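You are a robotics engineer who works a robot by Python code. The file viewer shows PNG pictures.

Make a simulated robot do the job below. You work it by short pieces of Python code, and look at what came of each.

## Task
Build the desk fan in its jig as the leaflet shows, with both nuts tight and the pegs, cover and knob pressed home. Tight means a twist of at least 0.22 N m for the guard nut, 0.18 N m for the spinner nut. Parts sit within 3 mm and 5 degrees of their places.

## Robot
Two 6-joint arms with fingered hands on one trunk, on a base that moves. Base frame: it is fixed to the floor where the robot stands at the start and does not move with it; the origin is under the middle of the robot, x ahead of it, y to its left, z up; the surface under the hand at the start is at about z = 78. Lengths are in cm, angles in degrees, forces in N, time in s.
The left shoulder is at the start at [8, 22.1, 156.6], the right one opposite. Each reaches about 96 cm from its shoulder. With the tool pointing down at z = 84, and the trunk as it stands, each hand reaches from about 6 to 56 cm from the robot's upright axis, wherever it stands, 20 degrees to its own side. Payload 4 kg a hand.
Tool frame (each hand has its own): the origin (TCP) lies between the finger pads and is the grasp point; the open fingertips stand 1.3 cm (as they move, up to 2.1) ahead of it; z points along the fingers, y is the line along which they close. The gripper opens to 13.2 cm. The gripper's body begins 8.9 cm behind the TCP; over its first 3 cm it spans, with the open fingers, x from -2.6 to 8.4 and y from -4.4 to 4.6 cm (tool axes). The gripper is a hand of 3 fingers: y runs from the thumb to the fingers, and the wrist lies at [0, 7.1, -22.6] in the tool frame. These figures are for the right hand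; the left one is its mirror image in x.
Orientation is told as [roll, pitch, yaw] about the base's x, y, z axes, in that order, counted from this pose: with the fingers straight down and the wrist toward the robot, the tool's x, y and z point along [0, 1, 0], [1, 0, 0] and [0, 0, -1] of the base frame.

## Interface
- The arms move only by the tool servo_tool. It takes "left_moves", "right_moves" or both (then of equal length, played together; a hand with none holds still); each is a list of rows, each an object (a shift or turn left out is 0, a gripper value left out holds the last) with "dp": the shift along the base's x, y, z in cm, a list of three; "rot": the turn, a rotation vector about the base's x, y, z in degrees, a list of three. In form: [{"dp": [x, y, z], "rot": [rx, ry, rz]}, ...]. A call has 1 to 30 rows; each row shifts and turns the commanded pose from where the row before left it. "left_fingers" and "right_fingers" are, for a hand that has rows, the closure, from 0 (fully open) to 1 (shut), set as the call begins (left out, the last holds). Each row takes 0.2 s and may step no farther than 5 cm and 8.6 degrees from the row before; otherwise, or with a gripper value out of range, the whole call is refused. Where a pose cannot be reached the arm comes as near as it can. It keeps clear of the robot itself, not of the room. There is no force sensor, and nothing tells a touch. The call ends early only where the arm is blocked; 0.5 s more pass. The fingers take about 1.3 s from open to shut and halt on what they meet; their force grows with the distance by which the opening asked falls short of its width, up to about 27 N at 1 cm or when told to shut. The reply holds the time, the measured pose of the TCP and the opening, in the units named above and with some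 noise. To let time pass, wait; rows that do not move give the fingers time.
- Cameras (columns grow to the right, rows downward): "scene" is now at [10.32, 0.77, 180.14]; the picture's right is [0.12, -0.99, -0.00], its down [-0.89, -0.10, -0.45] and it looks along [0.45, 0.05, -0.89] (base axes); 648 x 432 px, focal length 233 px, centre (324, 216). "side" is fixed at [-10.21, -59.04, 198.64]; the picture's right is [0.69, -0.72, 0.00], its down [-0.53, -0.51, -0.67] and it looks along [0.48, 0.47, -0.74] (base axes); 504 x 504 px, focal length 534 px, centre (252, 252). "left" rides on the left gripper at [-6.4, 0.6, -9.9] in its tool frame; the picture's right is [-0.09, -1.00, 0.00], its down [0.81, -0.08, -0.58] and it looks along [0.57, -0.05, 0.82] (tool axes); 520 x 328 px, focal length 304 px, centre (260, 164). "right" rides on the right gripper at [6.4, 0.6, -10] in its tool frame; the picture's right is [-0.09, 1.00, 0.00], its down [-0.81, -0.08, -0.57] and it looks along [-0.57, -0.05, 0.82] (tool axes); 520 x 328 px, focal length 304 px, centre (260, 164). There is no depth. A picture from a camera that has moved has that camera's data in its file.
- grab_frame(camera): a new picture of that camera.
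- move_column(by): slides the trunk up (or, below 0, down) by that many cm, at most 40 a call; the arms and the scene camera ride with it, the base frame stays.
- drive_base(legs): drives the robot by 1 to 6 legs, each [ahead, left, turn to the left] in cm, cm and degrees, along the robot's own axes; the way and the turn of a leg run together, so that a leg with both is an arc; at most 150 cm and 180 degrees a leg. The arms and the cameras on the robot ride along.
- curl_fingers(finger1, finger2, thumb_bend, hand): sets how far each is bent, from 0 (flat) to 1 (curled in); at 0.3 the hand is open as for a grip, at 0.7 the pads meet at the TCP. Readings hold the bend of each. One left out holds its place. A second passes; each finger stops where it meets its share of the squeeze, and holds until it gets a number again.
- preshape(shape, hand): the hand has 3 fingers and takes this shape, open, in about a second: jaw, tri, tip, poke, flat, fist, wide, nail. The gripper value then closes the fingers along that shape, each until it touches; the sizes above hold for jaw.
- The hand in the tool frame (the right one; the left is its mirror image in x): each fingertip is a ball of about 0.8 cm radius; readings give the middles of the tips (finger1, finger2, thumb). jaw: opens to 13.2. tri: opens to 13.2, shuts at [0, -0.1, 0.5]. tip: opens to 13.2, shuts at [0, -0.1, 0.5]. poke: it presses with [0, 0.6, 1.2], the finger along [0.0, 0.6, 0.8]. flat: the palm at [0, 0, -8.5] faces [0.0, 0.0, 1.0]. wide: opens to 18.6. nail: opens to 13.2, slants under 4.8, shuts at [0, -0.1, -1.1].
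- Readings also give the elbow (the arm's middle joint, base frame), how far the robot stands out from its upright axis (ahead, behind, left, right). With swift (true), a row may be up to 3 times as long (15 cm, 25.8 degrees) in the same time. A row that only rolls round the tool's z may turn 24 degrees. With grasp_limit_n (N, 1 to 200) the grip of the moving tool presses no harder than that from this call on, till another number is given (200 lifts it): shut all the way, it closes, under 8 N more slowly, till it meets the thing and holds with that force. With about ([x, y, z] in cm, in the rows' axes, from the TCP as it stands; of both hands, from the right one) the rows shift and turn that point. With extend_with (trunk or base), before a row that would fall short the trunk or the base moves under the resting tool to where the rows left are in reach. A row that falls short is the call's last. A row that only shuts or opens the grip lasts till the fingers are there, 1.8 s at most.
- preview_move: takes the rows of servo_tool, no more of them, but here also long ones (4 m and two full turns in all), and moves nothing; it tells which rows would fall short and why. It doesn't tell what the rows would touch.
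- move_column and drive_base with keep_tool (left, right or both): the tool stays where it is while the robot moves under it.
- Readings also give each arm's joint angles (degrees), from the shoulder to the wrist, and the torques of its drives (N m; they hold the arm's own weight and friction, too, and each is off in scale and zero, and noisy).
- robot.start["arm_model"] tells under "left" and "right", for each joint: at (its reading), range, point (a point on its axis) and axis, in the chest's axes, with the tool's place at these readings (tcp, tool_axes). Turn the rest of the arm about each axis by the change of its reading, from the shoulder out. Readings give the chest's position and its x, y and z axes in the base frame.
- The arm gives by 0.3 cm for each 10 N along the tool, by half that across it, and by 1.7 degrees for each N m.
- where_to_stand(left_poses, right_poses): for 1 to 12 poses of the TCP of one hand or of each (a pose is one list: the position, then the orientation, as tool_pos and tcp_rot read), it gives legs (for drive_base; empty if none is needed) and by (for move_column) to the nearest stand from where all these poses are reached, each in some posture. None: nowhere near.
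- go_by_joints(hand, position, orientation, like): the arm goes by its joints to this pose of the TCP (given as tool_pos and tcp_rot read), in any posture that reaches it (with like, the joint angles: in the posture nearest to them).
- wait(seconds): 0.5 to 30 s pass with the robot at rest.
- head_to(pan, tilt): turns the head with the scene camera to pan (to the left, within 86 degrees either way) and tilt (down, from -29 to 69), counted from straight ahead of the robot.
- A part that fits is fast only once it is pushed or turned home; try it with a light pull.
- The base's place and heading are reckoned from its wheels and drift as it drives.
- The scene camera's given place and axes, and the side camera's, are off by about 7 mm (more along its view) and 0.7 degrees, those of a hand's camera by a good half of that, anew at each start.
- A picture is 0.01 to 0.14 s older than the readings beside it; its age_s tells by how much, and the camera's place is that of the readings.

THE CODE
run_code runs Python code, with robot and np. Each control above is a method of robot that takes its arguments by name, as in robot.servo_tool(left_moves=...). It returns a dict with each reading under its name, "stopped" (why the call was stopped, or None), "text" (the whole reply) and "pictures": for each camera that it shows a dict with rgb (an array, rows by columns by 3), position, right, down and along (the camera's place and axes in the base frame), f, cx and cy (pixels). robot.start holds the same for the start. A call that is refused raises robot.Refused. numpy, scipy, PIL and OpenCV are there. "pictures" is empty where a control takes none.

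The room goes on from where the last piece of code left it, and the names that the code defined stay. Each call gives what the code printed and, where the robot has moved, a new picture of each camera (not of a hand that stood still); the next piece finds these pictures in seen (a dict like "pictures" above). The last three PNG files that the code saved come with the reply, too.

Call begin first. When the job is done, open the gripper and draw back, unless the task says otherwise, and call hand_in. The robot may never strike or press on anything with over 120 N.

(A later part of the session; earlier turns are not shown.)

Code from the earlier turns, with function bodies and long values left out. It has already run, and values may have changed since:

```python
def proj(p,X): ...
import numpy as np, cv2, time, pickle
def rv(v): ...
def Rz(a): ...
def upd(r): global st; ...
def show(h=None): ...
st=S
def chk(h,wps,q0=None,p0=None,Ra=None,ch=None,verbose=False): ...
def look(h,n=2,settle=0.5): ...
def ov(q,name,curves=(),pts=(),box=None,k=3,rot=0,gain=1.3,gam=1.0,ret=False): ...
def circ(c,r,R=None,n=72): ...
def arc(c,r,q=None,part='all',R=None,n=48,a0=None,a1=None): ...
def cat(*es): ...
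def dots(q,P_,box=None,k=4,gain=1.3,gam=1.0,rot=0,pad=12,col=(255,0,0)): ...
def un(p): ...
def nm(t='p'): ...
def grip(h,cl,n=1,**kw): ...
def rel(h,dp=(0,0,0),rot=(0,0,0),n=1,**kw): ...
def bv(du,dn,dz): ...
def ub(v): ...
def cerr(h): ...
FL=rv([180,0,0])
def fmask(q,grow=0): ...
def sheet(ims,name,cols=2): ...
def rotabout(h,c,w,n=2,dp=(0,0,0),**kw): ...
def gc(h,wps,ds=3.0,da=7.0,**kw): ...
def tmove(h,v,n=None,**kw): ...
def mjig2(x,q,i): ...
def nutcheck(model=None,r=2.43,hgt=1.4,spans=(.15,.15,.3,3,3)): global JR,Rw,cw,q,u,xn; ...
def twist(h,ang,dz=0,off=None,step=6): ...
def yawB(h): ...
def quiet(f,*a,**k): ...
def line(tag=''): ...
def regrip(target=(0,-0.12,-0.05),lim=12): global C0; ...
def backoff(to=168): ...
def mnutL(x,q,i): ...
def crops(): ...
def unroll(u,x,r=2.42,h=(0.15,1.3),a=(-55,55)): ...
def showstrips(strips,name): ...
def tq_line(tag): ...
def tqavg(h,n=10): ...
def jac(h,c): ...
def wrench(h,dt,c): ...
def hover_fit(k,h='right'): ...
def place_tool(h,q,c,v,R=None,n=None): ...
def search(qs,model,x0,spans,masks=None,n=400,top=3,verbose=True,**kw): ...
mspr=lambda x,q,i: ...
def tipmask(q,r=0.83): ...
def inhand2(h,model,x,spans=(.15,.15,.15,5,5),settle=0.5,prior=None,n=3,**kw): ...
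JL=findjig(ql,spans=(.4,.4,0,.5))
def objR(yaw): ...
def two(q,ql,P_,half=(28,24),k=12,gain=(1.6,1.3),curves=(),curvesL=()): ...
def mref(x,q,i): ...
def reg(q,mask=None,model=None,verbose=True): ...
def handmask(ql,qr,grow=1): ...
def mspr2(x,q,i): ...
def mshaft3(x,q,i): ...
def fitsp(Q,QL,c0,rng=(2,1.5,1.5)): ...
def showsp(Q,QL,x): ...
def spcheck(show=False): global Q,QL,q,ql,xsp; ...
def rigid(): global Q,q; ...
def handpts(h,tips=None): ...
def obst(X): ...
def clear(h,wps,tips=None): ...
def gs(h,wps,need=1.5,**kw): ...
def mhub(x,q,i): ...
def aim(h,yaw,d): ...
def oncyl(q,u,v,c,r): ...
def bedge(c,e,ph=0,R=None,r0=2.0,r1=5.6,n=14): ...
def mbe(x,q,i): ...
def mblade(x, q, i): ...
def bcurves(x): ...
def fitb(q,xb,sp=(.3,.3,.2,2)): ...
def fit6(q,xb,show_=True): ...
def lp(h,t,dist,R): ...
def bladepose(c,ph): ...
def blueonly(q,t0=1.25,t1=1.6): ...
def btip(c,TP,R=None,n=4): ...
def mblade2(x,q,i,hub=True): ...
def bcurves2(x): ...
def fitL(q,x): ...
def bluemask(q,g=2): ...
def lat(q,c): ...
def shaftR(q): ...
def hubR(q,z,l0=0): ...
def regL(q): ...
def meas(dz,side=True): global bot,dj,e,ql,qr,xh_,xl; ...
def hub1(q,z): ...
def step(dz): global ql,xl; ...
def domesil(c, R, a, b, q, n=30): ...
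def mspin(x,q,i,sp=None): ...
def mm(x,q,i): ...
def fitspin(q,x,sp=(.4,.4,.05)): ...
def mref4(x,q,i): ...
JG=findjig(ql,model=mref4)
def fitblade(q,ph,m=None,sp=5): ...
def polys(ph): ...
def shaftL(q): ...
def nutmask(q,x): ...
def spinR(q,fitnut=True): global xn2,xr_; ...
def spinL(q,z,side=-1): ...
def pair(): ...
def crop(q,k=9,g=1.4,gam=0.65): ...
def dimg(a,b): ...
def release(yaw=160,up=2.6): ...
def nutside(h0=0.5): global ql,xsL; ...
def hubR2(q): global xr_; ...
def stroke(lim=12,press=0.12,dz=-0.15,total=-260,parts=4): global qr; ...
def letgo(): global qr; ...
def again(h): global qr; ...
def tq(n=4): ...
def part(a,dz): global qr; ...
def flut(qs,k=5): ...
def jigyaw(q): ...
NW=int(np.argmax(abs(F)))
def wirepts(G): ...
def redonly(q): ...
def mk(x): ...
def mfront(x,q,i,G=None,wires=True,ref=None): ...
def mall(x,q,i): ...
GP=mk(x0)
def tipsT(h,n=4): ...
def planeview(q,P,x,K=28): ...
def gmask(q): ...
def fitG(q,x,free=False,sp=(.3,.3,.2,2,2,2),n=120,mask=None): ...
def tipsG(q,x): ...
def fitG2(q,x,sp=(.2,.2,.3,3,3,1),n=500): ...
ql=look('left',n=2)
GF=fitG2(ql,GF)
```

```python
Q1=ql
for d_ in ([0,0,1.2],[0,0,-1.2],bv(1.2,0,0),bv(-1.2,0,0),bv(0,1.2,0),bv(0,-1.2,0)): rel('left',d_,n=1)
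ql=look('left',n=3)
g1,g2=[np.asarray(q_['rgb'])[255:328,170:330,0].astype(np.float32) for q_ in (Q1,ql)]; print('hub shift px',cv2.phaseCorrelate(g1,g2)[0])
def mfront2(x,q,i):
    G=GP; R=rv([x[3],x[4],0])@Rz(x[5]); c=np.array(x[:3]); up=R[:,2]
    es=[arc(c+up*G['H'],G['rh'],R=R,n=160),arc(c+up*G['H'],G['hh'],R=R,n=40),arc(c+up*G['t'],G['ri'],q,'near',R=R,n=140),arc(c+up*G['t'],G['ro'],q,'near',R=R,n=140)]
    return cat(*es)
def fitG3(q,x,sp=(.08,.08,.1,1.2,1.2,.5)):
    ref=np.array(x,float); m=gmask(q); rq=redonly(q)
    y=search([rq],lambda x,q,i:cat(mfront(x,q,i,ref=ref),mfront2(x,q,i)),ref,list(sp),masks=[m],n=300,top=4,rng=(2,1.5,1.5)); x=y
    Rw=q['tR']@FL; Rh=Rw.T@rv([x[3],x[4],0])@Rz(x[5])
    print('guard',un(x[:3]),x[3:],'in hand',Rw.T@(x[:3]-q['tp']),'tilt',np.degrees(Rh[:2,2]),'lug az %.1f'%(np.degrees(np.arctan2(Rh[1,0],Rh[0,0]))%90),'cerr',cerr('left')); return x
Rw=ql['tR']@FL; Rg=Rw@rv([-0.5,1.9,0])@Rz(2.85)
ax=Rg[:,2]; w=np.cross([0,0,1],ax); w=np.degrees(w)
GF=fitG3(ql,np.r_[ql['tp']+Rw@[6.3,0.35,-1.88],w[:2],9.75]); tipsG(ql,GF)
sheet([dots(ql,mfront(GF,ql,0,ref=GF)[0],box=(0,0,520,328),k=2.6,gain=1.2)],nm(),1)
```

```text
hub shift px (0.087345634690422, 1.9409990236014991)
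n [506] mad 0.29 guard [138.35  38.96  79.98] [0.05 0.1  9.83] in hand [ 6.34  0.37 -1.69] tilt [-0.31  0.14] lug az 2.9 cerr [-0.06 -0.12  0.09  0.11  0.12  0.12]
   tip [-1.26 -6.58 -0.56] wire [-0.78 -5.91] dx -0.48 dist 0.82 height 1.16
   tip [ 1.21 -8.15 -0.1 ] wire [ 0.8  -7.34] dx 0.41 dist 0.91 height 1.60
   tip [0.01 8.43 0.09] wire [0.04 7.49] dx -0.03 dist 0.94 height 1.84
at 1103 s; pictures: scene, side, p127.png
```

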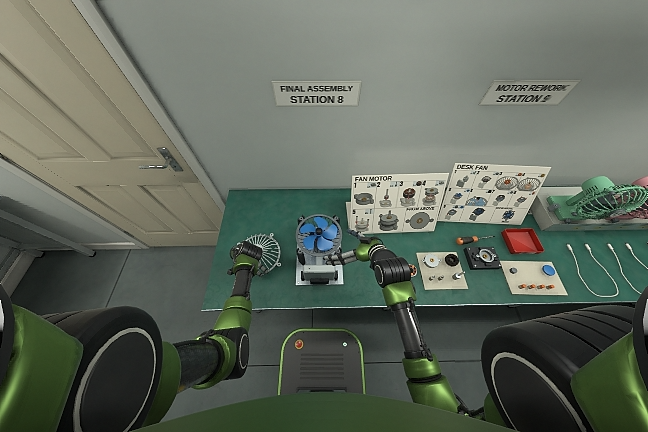

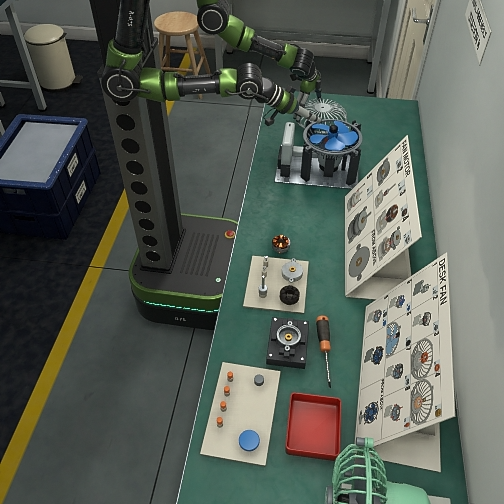

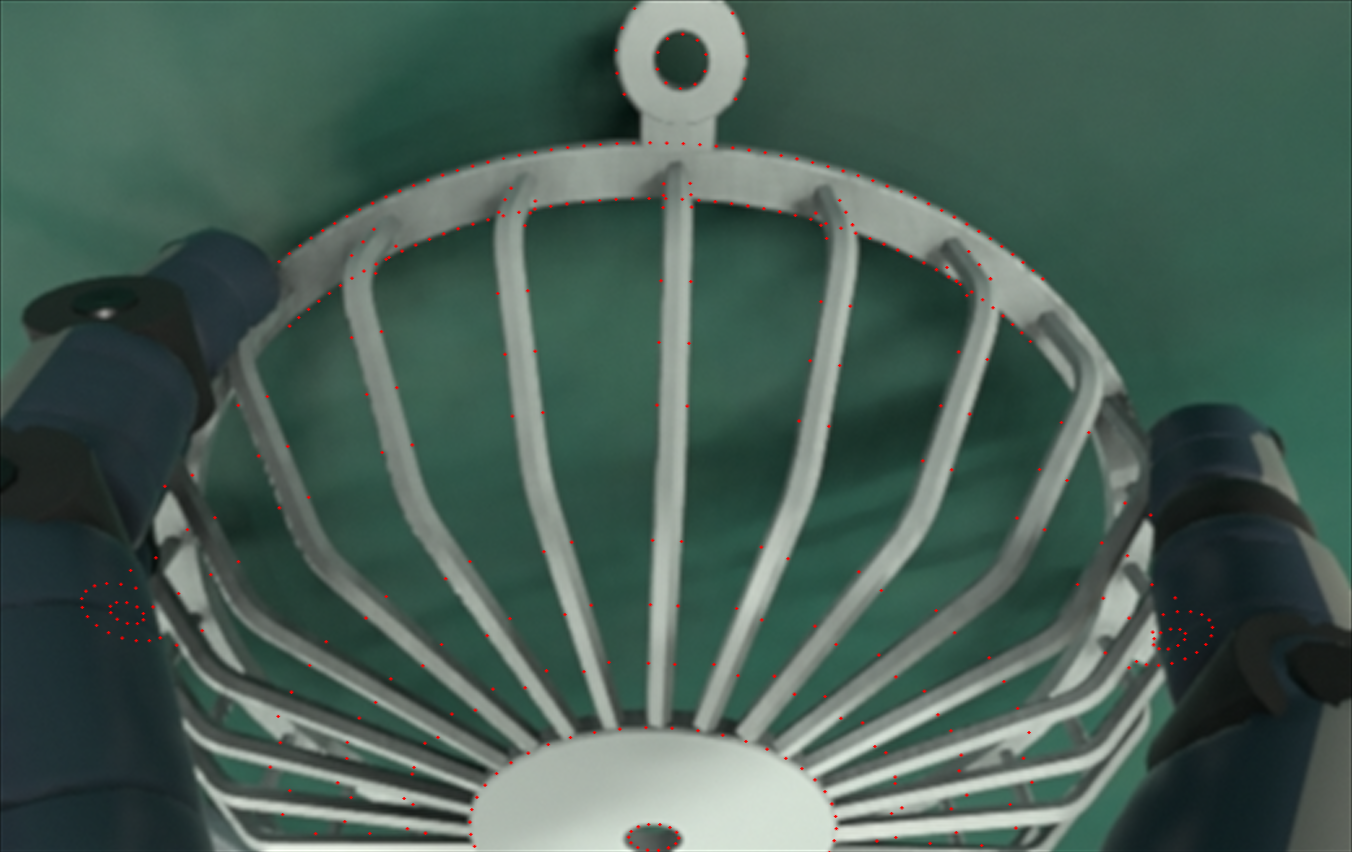

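```python
Rw=ql['tR']@FL; XG=dict(c=Rw.T@(GF[:3]-ql['tp']),R=Rw.T@rv([GF[3],GF[4],0])@Rz(GF[5]))
def guardpose(c,az):
    Rw=Rz(az)@XG['R'].T; return np.asarray(c)-Rw@XG['c'],Rw@FL
R=aim('right',140,bv(1,0.35,-0.75)); p=lp('right',JG[:3]+[0,0,4],34,R); print(un(p),chk('right',[(p,R)]),clear('right',[(p,R)]))
gs('right',[(p,R)],need=2)
qr=look('right',n=3); JR=search([qr],mref4,JG,[.2,.2,.2,1],masks=[fmask(qr)*bluemask(qr)]); print(un(JR[:3]),JR[3]); QJ=qr
AZ=JR[3]+45-180
p1,R1=guardpose(np.r_[GF[:2],99.0],GF[5]); p2,R2=guardpose(np.r_[JG[:2],99.0],AZ); p3,R3=guardpose(np.r_[JG[:2],92.0],AZ)
print(chk('left',[(p1,R1),(p2,R2),(p3,R3)]),AZ)
gc('left',[(p1,R1)],ds=1.5,da=3)
ql=look('left',n=2)
def gprior(q):
    Rw=q['tR']@FL; Rg=Rw@XG['R']; w=np.degrees(np.cross([0,0,1],Rg[:,2])); R_=rv([w[0],w[1],0]).T@Rg
    return np.r_[q['tp']+Rw@XG['c'],w[:2],np.degrees(np.arctan2(R_[1,0],R_[0,0]))]
GF=fitG3(ql,gprior(ql))
```

```text
[ 93.38  37.48 105.17] (np.float64(0.0), np.float64(27.5), array([  -1.,   -3.,    0.,  110.,    2.,  -76., -145.])) 10.8
n [281] mad 0.19 [110.55  43.74  88.79] 127.422554802461
(np.float64(0.0), np.float64(28.5), array([ -30.,    7.,    0.,   80.,  -39.,  -77., -102.])) -7.577445197539021
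n [474] mad 0.31 guard [138.08  39.05  99.03] [-0.06  0.2   9.81] in hand [ 6.34  0.37 -1.69] tilt [-0.43  0.2 ] lug az 2.9 cerr [-0.22  0.08  0.02  0.15 -0.08  0.1 ]
at 1109 s; pictures: scene, right, left, side
```

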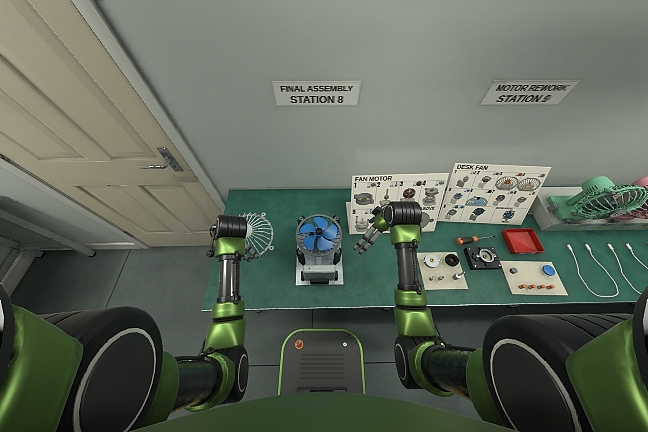

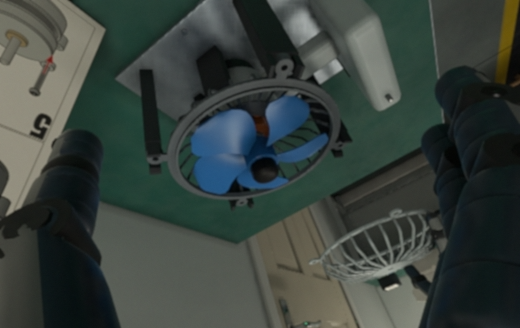

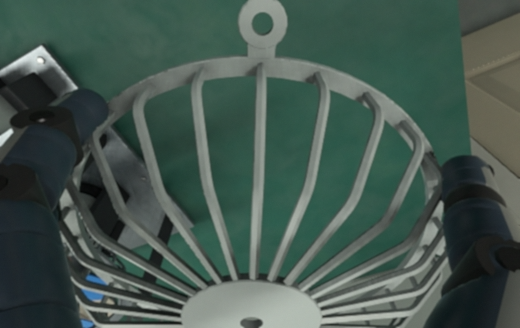

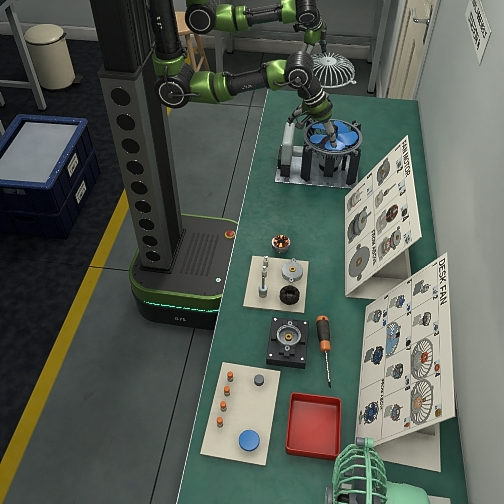

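```python
p3,R3=guardpose(np.r_[JG[:2],94.0],AZ)
gc('left',[(p2,R2),(p3,R3)],ds=1.5,da=3)
ql=look('left',n=3); qr=look('right',n=4)
GF=fitG3(ql,gprior(ql))
def frontmask(q,x,w=0.12):
    R=rv([x[3],x[4],0])@Rz(x[5]); c=np.array(x[:3]); m=np.ones(np.asarray(q['rgb']).shape[:2],np.uint8); cam=np.array(q['position'])
    def line_(P_,r):
        for a,b in zip(P_[:-1],P_[1:]):
            d=((a+b)/2-cam)@np.array(q['along']); uv=np.int32(np.round(proj(q,np.array([a,b]))*8)); cv2.line(m,tuple(uv[0]),tuple(uv[1]),0,max(1,int(round(2*r*q['f']/d+2))),shift=3)
    wp=wirepts(GP)
    for k in range(NW): line_(c+np.c_[wp[:,0],np.zeros(4),wp[:,1]]@(R@Rz(k*360/NW)).T,0.18+w)
    for r_ in (9.2,9.5,9.8): line_(circ(c+R@[0,0,0.12],r_,R),0.15+w)
    for k in range(4):
        for r_ in (0.3,0.7): line_(circ(c+R@Rz(90*k)@[10.95,0,0.12],r_,R,n=16),0.2+w)
    cv2.fillConvexPoly(m,np.int32(proj(q,circ(c+R@[0,0,4.6],3.2,R))),0)
    return m
def regboth():
    global GF,GR,JL,JR
    GF=fitG3(ql,gprior(ql))
    JL=search([ql],mref4,JG,[.25,.25,.2,.7],masks=[gmask(ql)*frontmask(ql,GF)*bluemask(ql)],n=300,rng=(3,2,1.5),prior=np.array([.5,.5,.15,.3]))
    print('L: jig',un(JL[:3]),JL[3].round(2),' guard-jig',ub(GF[:3]-JL[:3]-[0,0,3.28]),'yaw %.2f'%(GF[5]-JL[3]+135))
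    ref=GF.copy(); GR=search([redonly(qr)],lambda x,q,i:cat(mfront(x,q,i,ref=ref),mfront2(x,q,i)),ref,[.3,.3,.3,1,1,1],masks=[fmask(qr)],n=400,rng=(2,1.5,1.5))
    print('R: guard',un(GR[:3]),GR[3:],' guard-jig',ub(GR[:3]-JR[:3]-[0,0,3.28]),'yaw %.2f'%(GR[5]-JR[3]+135))
def showboth():
    a=dots(ql,np.vstack([mref4(JL,ql,0)[0]]),box=(0,0,520,328),k=2.5,gain=1.2)
    b=dots(qr,np.vstack([mfront(GR,qr,0,ref=GR)[0]]),box=(125,40,375,240),k=5,gain=1.5)
    sheet([a],nm(),1); sheet([b],nm(),1)
regboth(); showboth()
```

```text
n [510] mad 0.41 guard [110.23  43.5   94.08] [ 0.04 -0.   -8.14] in hand [ 6.37  0.39 -1.72] tilt [-0.15  0.03] lug az 2.6 cerr [-0.4  -0.09 -0.02  0.03 -0.18 -0.19]
n [510] mad 0.41 guard [110.23  43.5   94.08] [ 0.04 -0.   -8.14] in hand [ 6.37  0.39 -1.72] tilt [-0.15  0.03] lug az 2.6 cerr [-0.4  -0.09 -0.02  0.03 -0.18 -0.19]
n [67] mad 0.23 L: jig [110.61  43.66  88.59] 127.51  guard-jig [-0.37 -0.16  2.21] yaw -0.65
n [846] mad 0.26 R: guard [110.15  43.54  94.27] [ 0.55 -0.14 -7.79]  guard-jig [-0.39 -0.2   2.2 ] yaw -0.21
at 1114 s; pictures: scene, left, side, p128.png, p129.png
```

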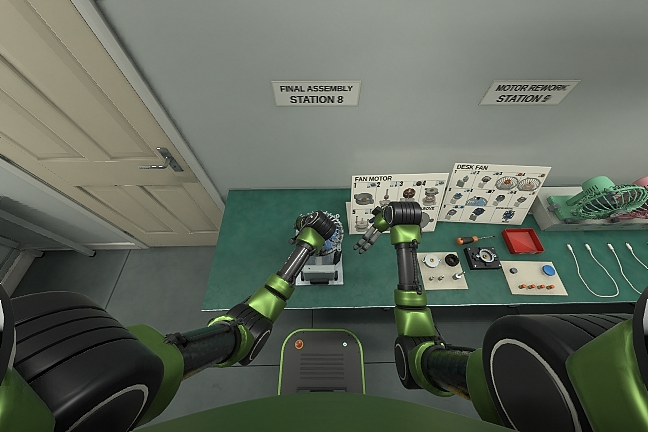

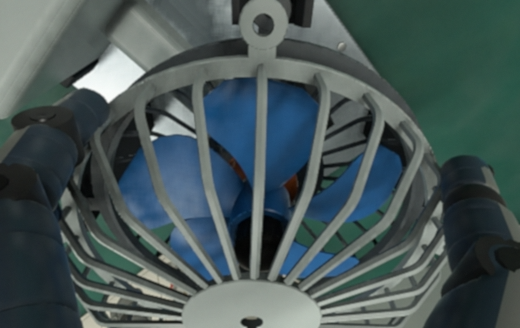

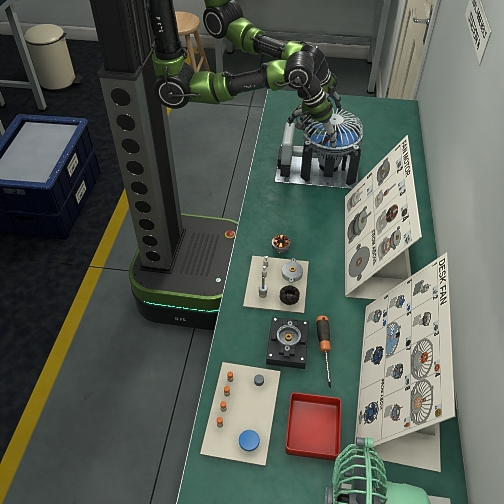

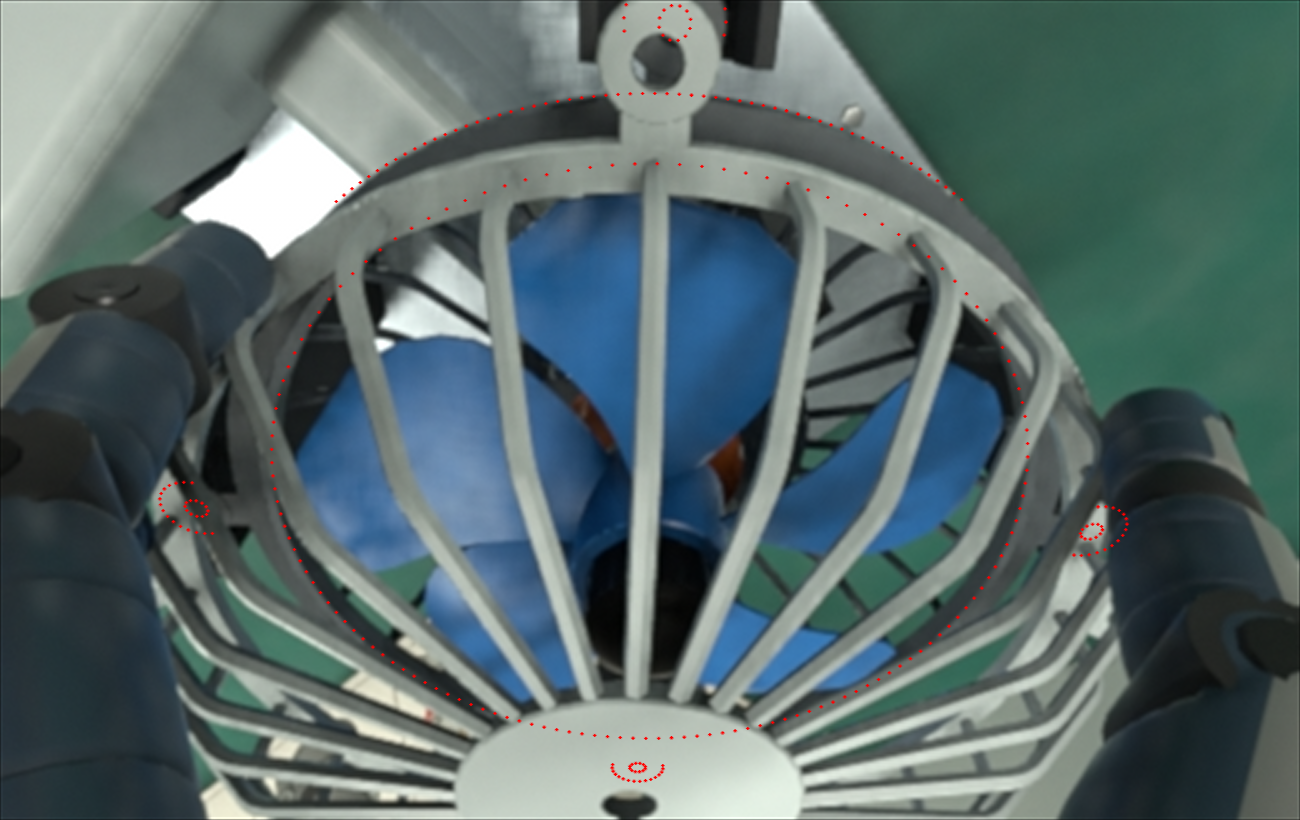

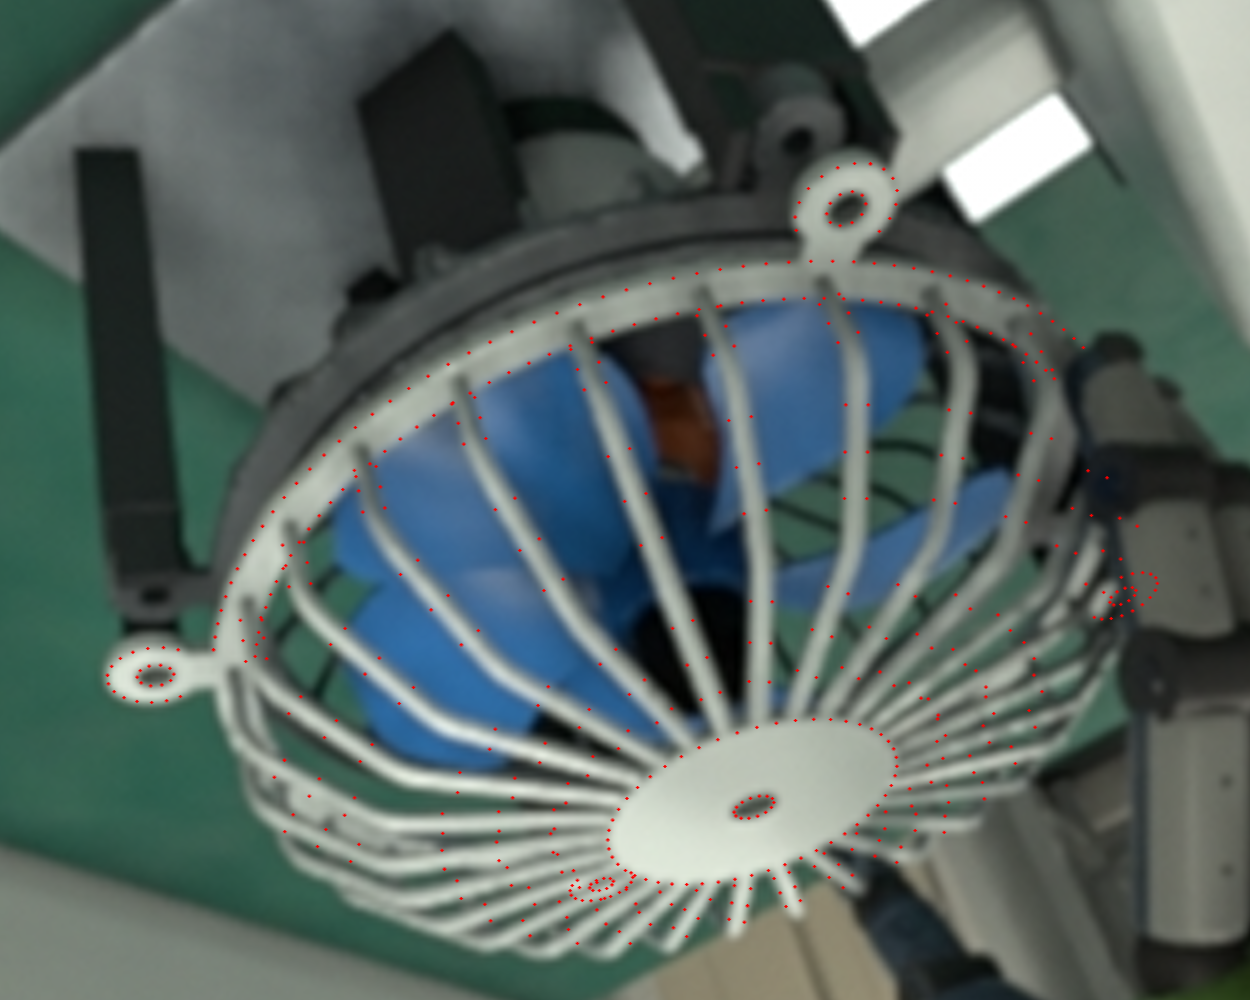

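```python
rotabout('left',GF[:3],[-0.3,0.05,0.35],n=3,dp=bv(0.38,0.18,-1.35))
ql=look('left',n=3); qr=look('right',n=4); regboth()
```

```text
n [517] mad 0.3 guard [110.65  43.74  92.61] [-0.28 -0.11 -7.62] in hand [ 6.38  0.38 -1.74] tilt [-0.26  0.31] lug az 2.6 cerr [-0.33 -0.11  0.02 -0.25  0.1  -0.04]
n [26] mad 0.22 L: jig [110.74  43.66  88.83] 127.15  guard-jig [-0.08  0.08  0.5 ] yaw 0.22
n [821] mad 0.29 R: guard [110.64  43.77  92.9 ] [ 0.29 -0.39 -7.24]  guard-jig [0.09 0.03 0.83] yaw 0.34
at 1116 s; pictures: scene, left, side
```

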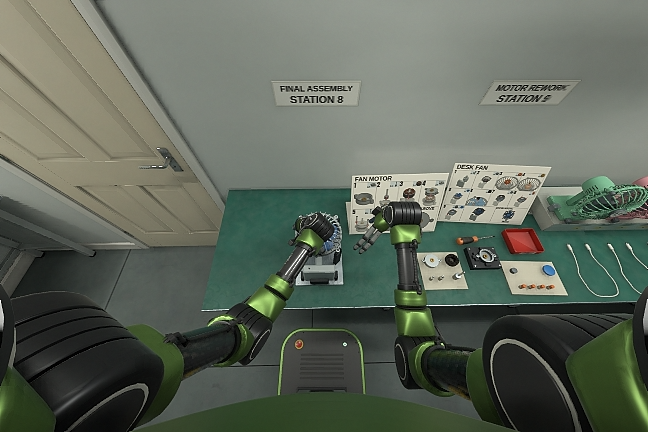

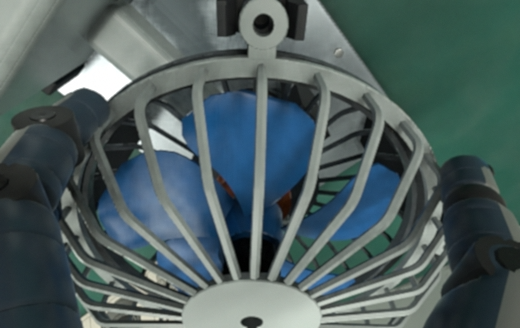

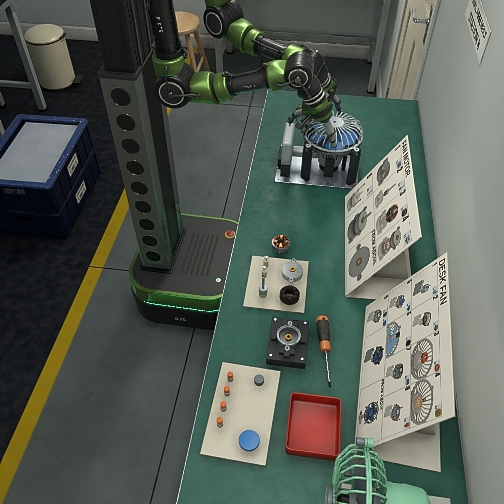

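```python
rotabout('left',GF[:3],[0,0.1,-0.22],n=1,dp=bv(-0.05,-0.04,-0.3))
for i in range(3):
    ql=look('left',n=2); qr=look('right',n=3)
    GF=fitG3(ql,gprior(ql)); ref=GR-[0,0,0.25,0,0,0]
    GR=search([redonly(qr)],lambda x,q,i:cat(mfront(x,q,i,ref=ref),mfront2(x,q,i)),ref,[.15,.15,.25,1,1,.5],masks=[fmask(qr)],n=300,rng=(2,1.5,1.5))
    g_=GR[:3]-JR[:3]-[0,0,3.28]; print('R: guard-jig',ub(g_),GR[3:5],'yaw %.2f'%(GR[5]-JR[3]+135))
    if g_[2]<0.08 or i==2: break
    rel('left',[0,0,-0.26],n=1)
ov(qr,nm(),[],box=(125,40,375,240),k=5,gain=1.5)
```

```text
n [525] mad 0.3 guard [110.54  43.69  92.37] [-0.36  0.39 -8.13] in hand [ 6.38  0.38 -1.74] tilt [-0.24  0.32] lug az 2.6 cerr [-0.35 -0.09  0.01 -0.16 -0.1  -0.32]
n [818] mad 0.27 R: guard-jig [0.01 0.   0.61] [0.02 0.08] yaw -0.16
n [501] mad 0.33 guard [110.69  43.67  92.23] [-1.07  0.51 -8.06] in hand [ 6.4   0.37 -1.66] tilt [-0.92  0.4 ] lug az 2.5 cerr [-0.16 -0.05  0.06 -0.16 -0.1  -0.22]
n [809] mad 0.24 R: guard-jig [-0.01  0.01  0.5 ] [-0.71  0.15] yaw -0.04
n [307] mad 0.47 guard [110.44  43.75  92.02] [ 0.19  0.43 -8.46] in hand [ 6.43  0.6  -1.69] tilt [0.06 0.69] lug az 3.2 cerr [-0.53 -0.1   0.14  0.04  0.12 -1.32]
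n [845] mad 0.24 R: guard-jig [-0.06  0.11  0.15] [ 0.2  -0.12] yaw 0.29
at 1121 s; pictures: scene, left, side, p130.png
```

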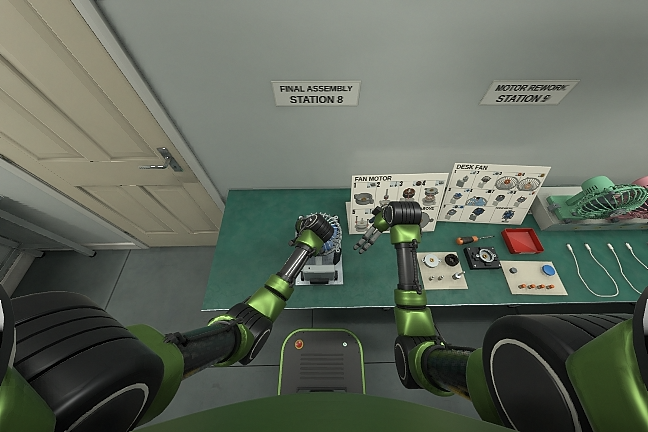

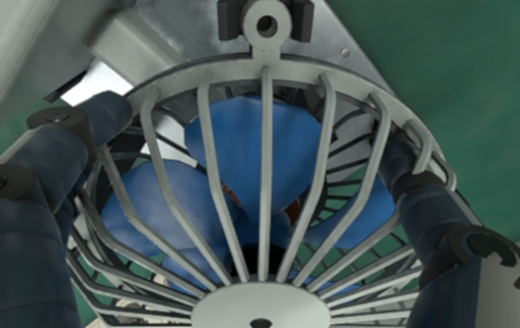

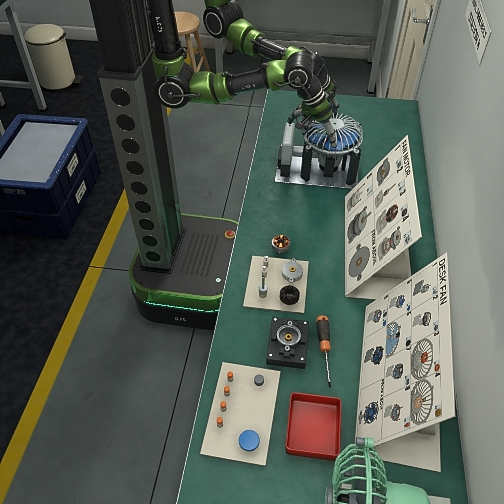

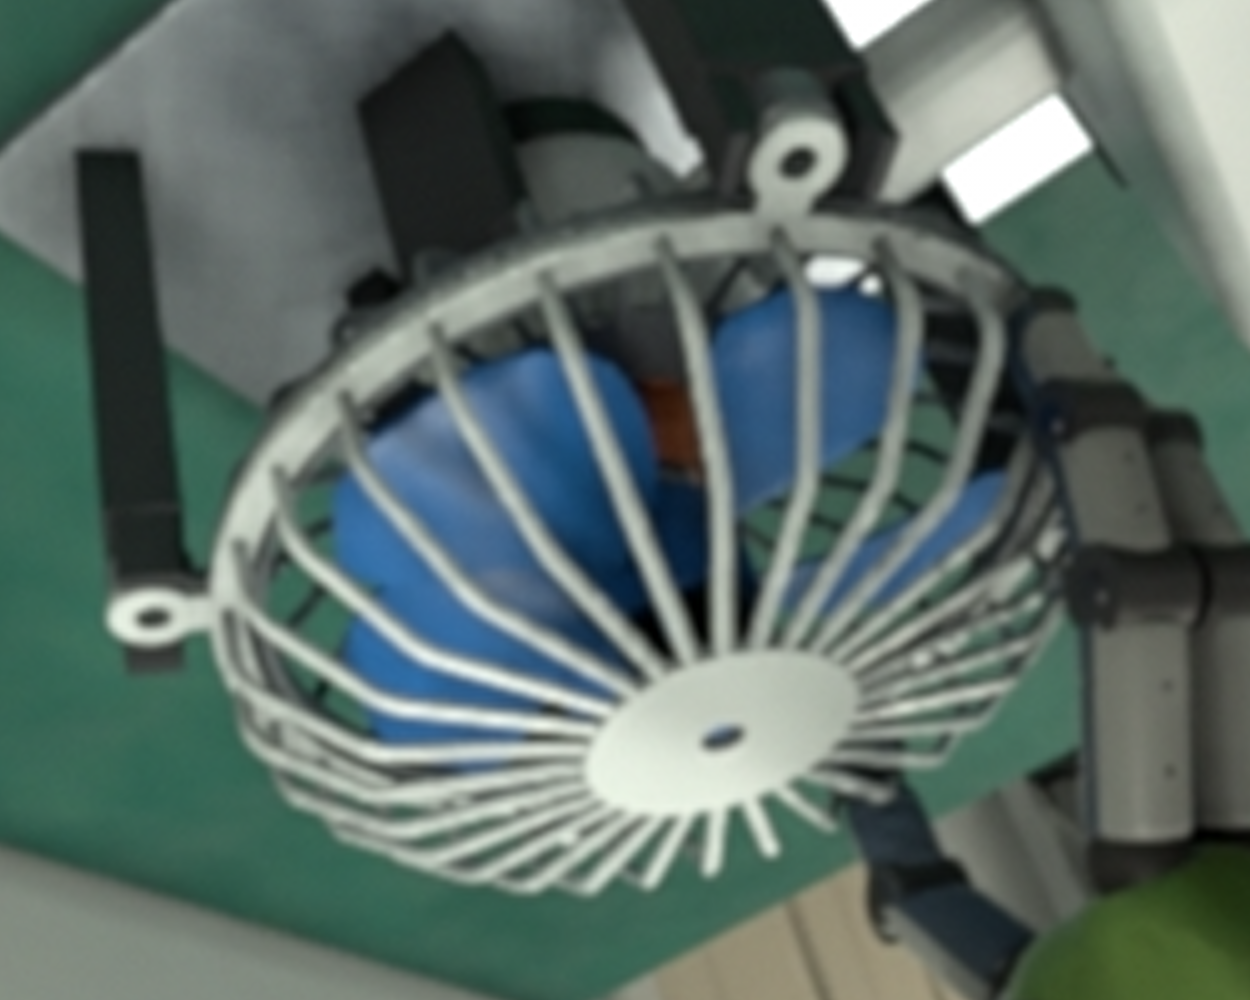

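```python
show(); print(st['left_bend'],ql['tips'])
GF=fitG2(ql,GF,sp=(.2,.2,.2,1,1,1.5),n=200)
R_=rv([GF[3],GF[4],0])@Rz(GF[5])
for t in ql['tips']:
    X=R_.T@(ql['tp']+ql['tR']@t-GF[:3]); print('r %.2f wire index %.2f z %.2f'%(np.hypot(*X[:2]),(np.degrees(np.arctan2(X[1],X[0]))%360)/(360/NW),X[2]))
ov(ql,nm(),[],k=2.6,gain=1.6,gam=0.8)
```

```text
left pos [115.63, 36.48, 93.66] rot [-0.1, 0.1, 168.3] open 11.44 q [-29.7, 6.3, 0.0, 81.4, -39.0, -76.5, -102.6] tq [3.45, 11.61, 1.31, 8.93, -1.42, 0.56, 0.76]
right pos [97.33, 25.11, 105.17] rot [-19.8, -13.7, 100.7] open 13.12 q [-0.9, -3.7, 0.0, 111.7, 1.7, -76.5, -144.2] tq [-0.4, 7.82, -0.13, 8.96, 0.17, 0.26, 0.17]
t 1121.3 base [81.23, 73.16, -53.6] chest [81.47, 72.88, 158.28]
[0.41, 0.3, 0.36] [[-1.21  5.7   0.75]
 [ 1.12  7.38  0.41]
 [ 0.01 -6.12  0.69]]
n [256] mad 0.32 guard [110.48  43.86  92.02] [-0.38  0.12 -7.78] in hand [ 6.47  0.71 -1.7 ] tilt [-0.44  0.27] lug az 3.9 cerr [-0.53 -0.1   0.14  0.04  0.12 -1.32]
r 10.00 wire index 9.80 z 0.98
r 9.70 wire index 11.10 z 1.29
r 8.42 wire index 3.59 z 1.08
at 1121 s; pictures: p131.png
```

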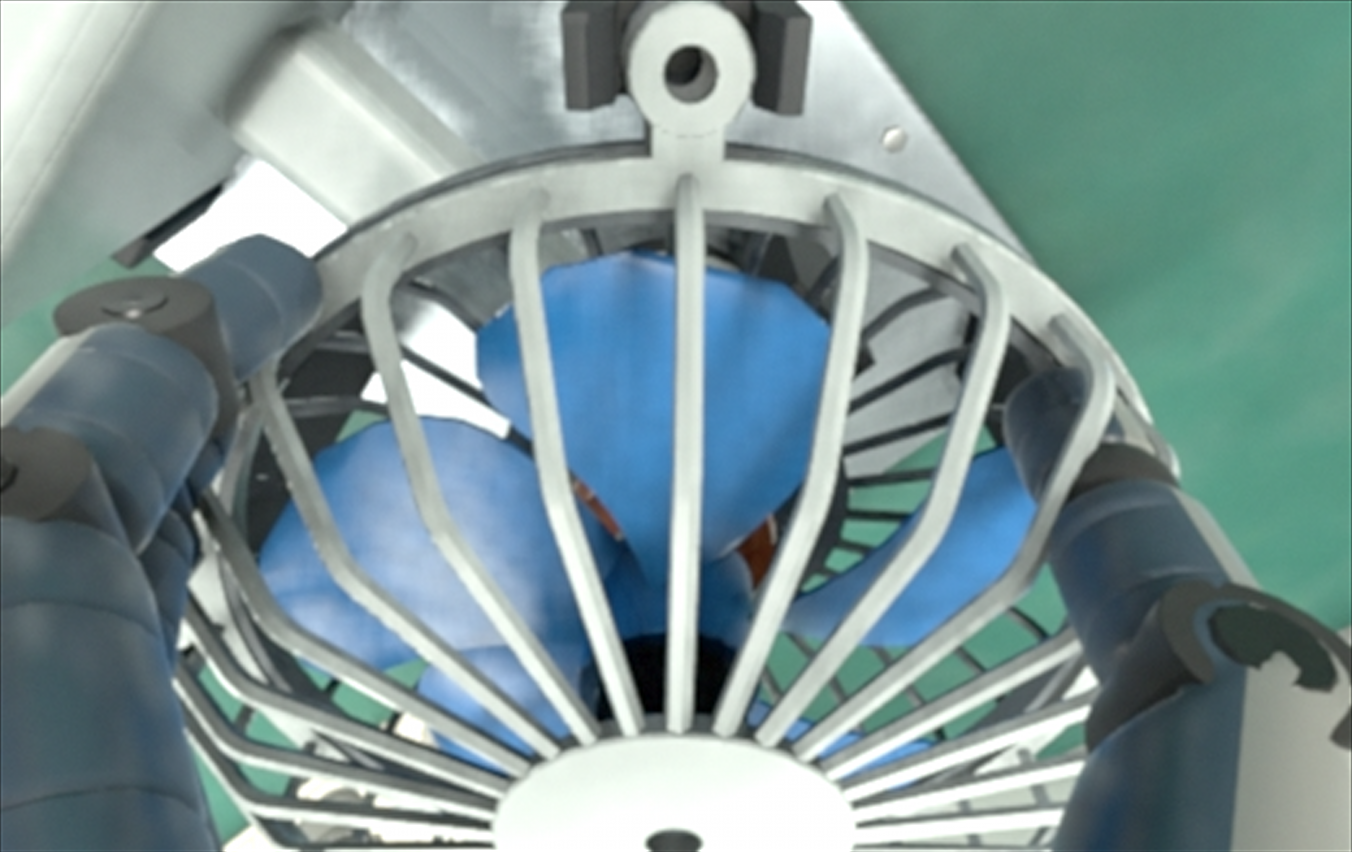

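```python
def wcurves(x,ks):
    R=rv([x[3],x[4],0])@Rz(x[5]); wp=wirepts(GP)
    return [x[:3]+np.c_[wp[:,0],np.zeros(4),wp[:,1]]@(R@Rz(k*360/NW)).T for k in ks]
def balls(q,qh):
    out=[]
    for t in qh['tips']:
        X=qh['tp']+qh['tR']@t; v=X-np.array(q['position']); v/=np.linalg.norm(v); a=np.cross(v,[0,0,1]); a/=np.linalg.norm(a); b=np.cross(v,a)
        out.append(circ(X,0.8,np.c_[a,b,v]))
    return out
ov(ql,nm(),balls(ql,ql)+wcurves(GF,[3,4,10,11]),k=2.6,gain=1.8,gam=0.8)
q_=dict(ql); q_['tp']=ql['tp']+(GR[:3]-GF[:3])
ov(qr,nm(),balls(qr,q_)+wcurves(GR,[3,4,10,11]),box=(240,70,400,240),k=6.5,gain=1.8,gam=0.8)
```

```text
at 1121 s; pictures: p132.png, p133.png
```

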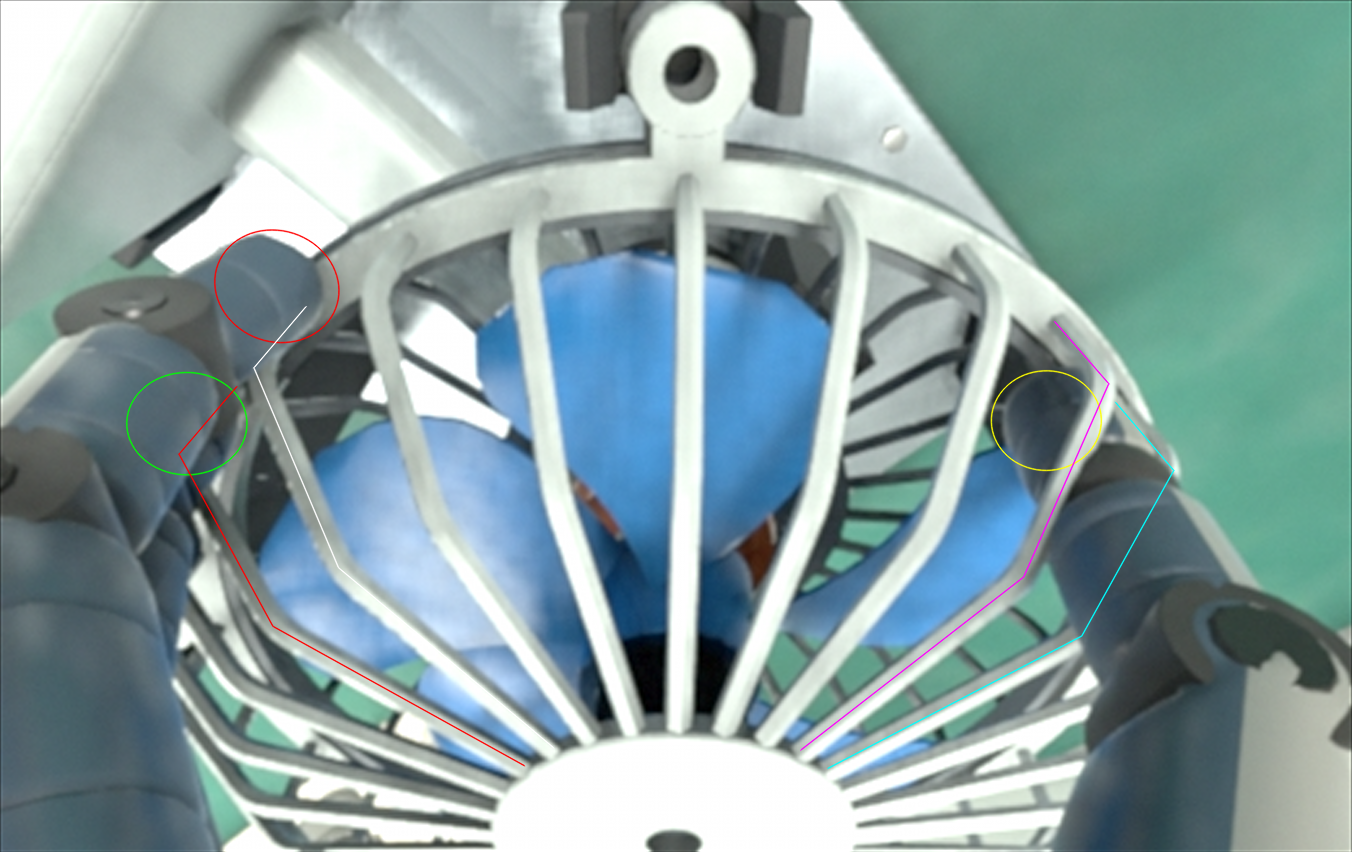

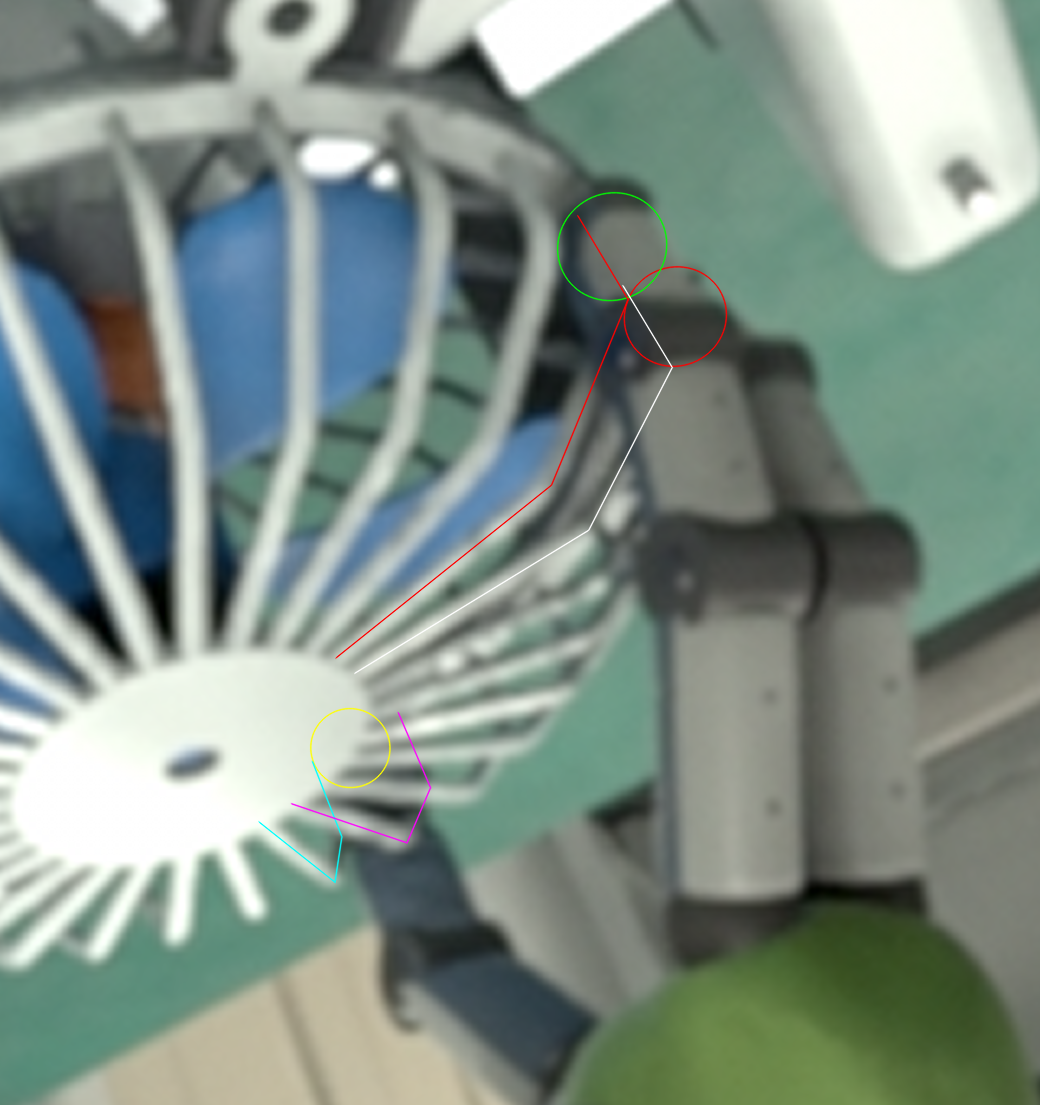

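```python
def rcheck():
    global qr,GR
    qr=look('right',n=2); ref=GR.copy()
    GR=search([redonly(qr)],lambda x,q,i:cat(mfront(x,q,i,ref=ref),mfront2(x,q,i)),ref,[.15,.15,.2,1,1,.5],masks=[fmask(qr)],n=200,rng=(2,1.5,1.5))
    g_=GR[:3]-JR[:3]-[0,0,3.28]; print('R: guard-jig',ub(g_),GR[3:5],'yaw %.2f'%(GR[5]-JR[3]+135),'cerr',cerr('left'),'tq',st['left_joint torques']); return g_
for cl in (0.36,0.31):
    grip('left',cl,n=4,grasp_limit_n=4); g_=rcheck()
    if np.linalg.norm(g_)>0.35: break
ql=look('left',n=2); ov(ql,nm(),balls(ql,ql),k=2.2,gain=1.8,gam=0.8)
```

```text
grip 0.36 open 11.98 [[-1.19, 5.86, 0.63], [1.23, 7.91, 0.26], [-0.01, -6.06, 0.58]] [0.39, 0.26, 0.36]
n [837] mad 0.26 R: guard-jig [-0.05  0.13  0.14] [ 0.23 -0.15] yaw 0.22 cerr [-0.39 -0.2   0.1   0.05 -0.02 -0.52] tq [2.04, 11.71, 0.95, 9.92, -1.41, 0.6, 0.34]
grip 0.31 open 12.9 [[-1.16, 7.16, 0.51], [1.16, 7.65, 0.34], [-0.01, -6.88, 0.55]] [0.32, 0.28, 0.31]
n [837] mad 0.25 R: guard-jig [-0.04  0.11  0.17] [ 0.35 -0.12] yaw 0.27 cerr [-0.48 -0.18  0.1  -0.03  0.05  0.08] tq [3.15, 11.9, 1.05, 8.74, -1.82, 0.56, 0.05]
at 1127 s; pictures: scene, left, side, p134.png
```

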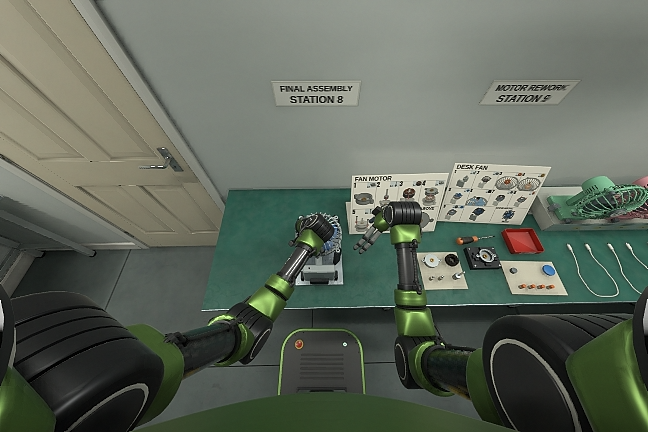

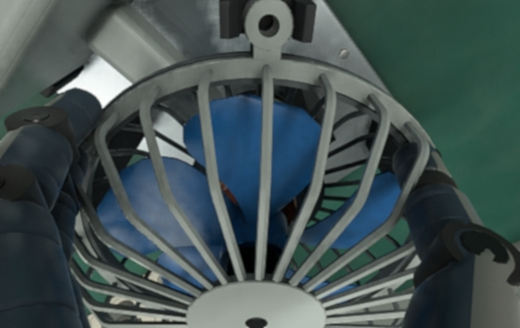

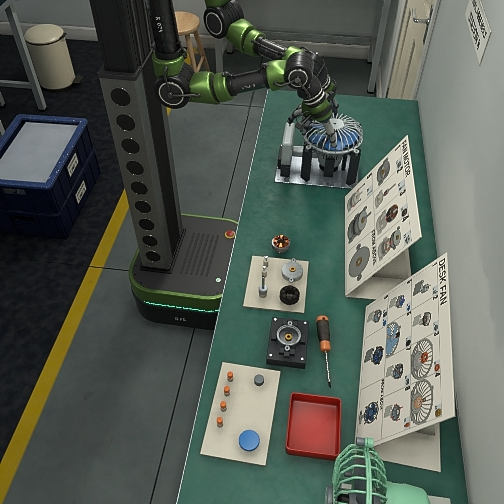

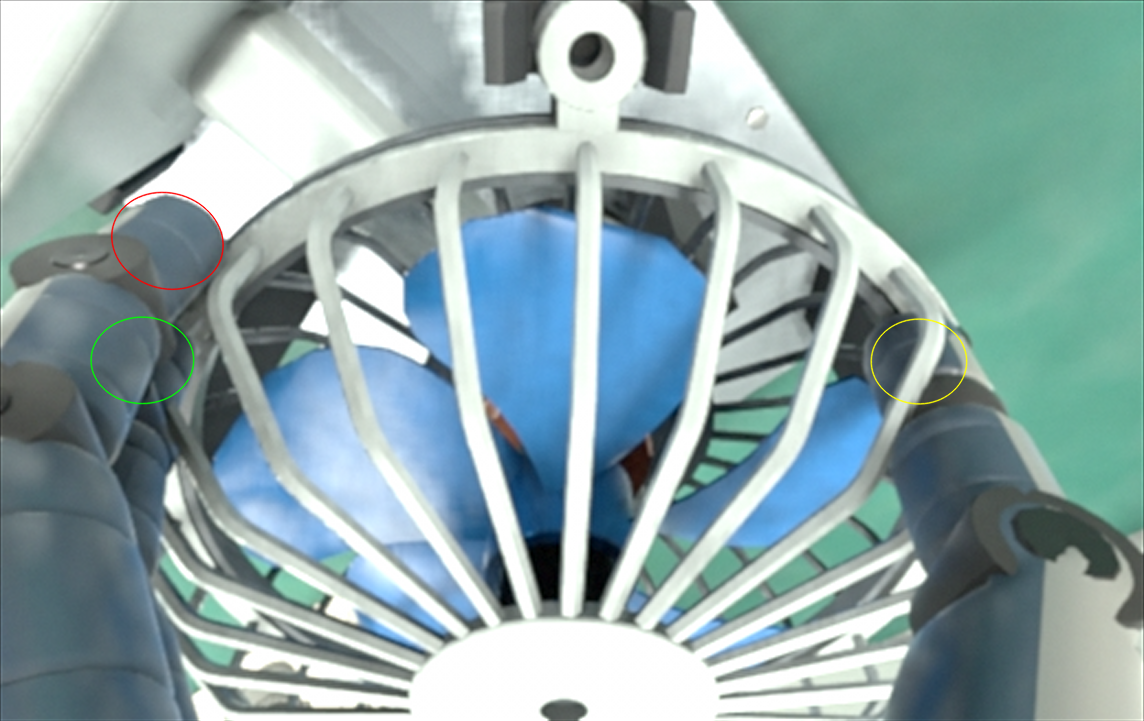

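```python
for cl in (0.25,0.18,0.08):
    grip('left',cl,n=4); g_=rcheck()
    if np.linalg.norm(g_)>0.35: break
ql=look('left',n=2); ov(ql,nm(),balls(ql,ql),k=2.2,gain=1.5,gam=0.9)
```

```text
grip 0.25 open 13.52 [[-1.19, 7.76, 0.28], [1.14, 7.77, 0.32], [-0.05, -7.4, 0.4]] [0.27, 0.26, 0.31]
n [829] mad 0.26 R: guard-jig [-0.08  0.16  0.21] [ 0.26 -0.27] yaw 0.25 cerr [-0.91 -0.62 -0.08  0.7  -0.5  -0.22] tq [9.6, 14.73, 1.3, 11.15, -6.01, 1.49, 0.13]
grip 0.18 open 13.97 [[-1.26, 8.4, -0.15], [1.22, 8.43, -0.13], [-0.02, -7.8, 0.18]] [0.21, 0.21, 0.32]
n [828] mad 0.28 R: guard-jig [-0.09  0.14  0.21] [-0.21  0.41] yaw 0.23 cerr [-1.11 -0.82 -0.06  0.98 -0.63 -0.13] tq [12.99, 17.64, 0.79, 13.39, -7.55, 2.02, 0.08]
grip 0.08 open 17.14 [[-1.2, 9.38, -0.78], [1.18, 9.35, -0.64], [-0.02, -9.54, -0.86]] [0.11, 0.11, 0.31]
n [856] mad 0.24 R: guard-jig [-0.06  0.07  0.18] [ 0.24 -0.16] yaw 0.28 cerr [-0.3  -0.1   0.08 -0.03  0.05 -0.12] tq [0.78, 10.75, 0.52, 8.96, -0.61, 0.13, 0.0]
at 1138 s; pictures: scene, left, side, p135.png
```

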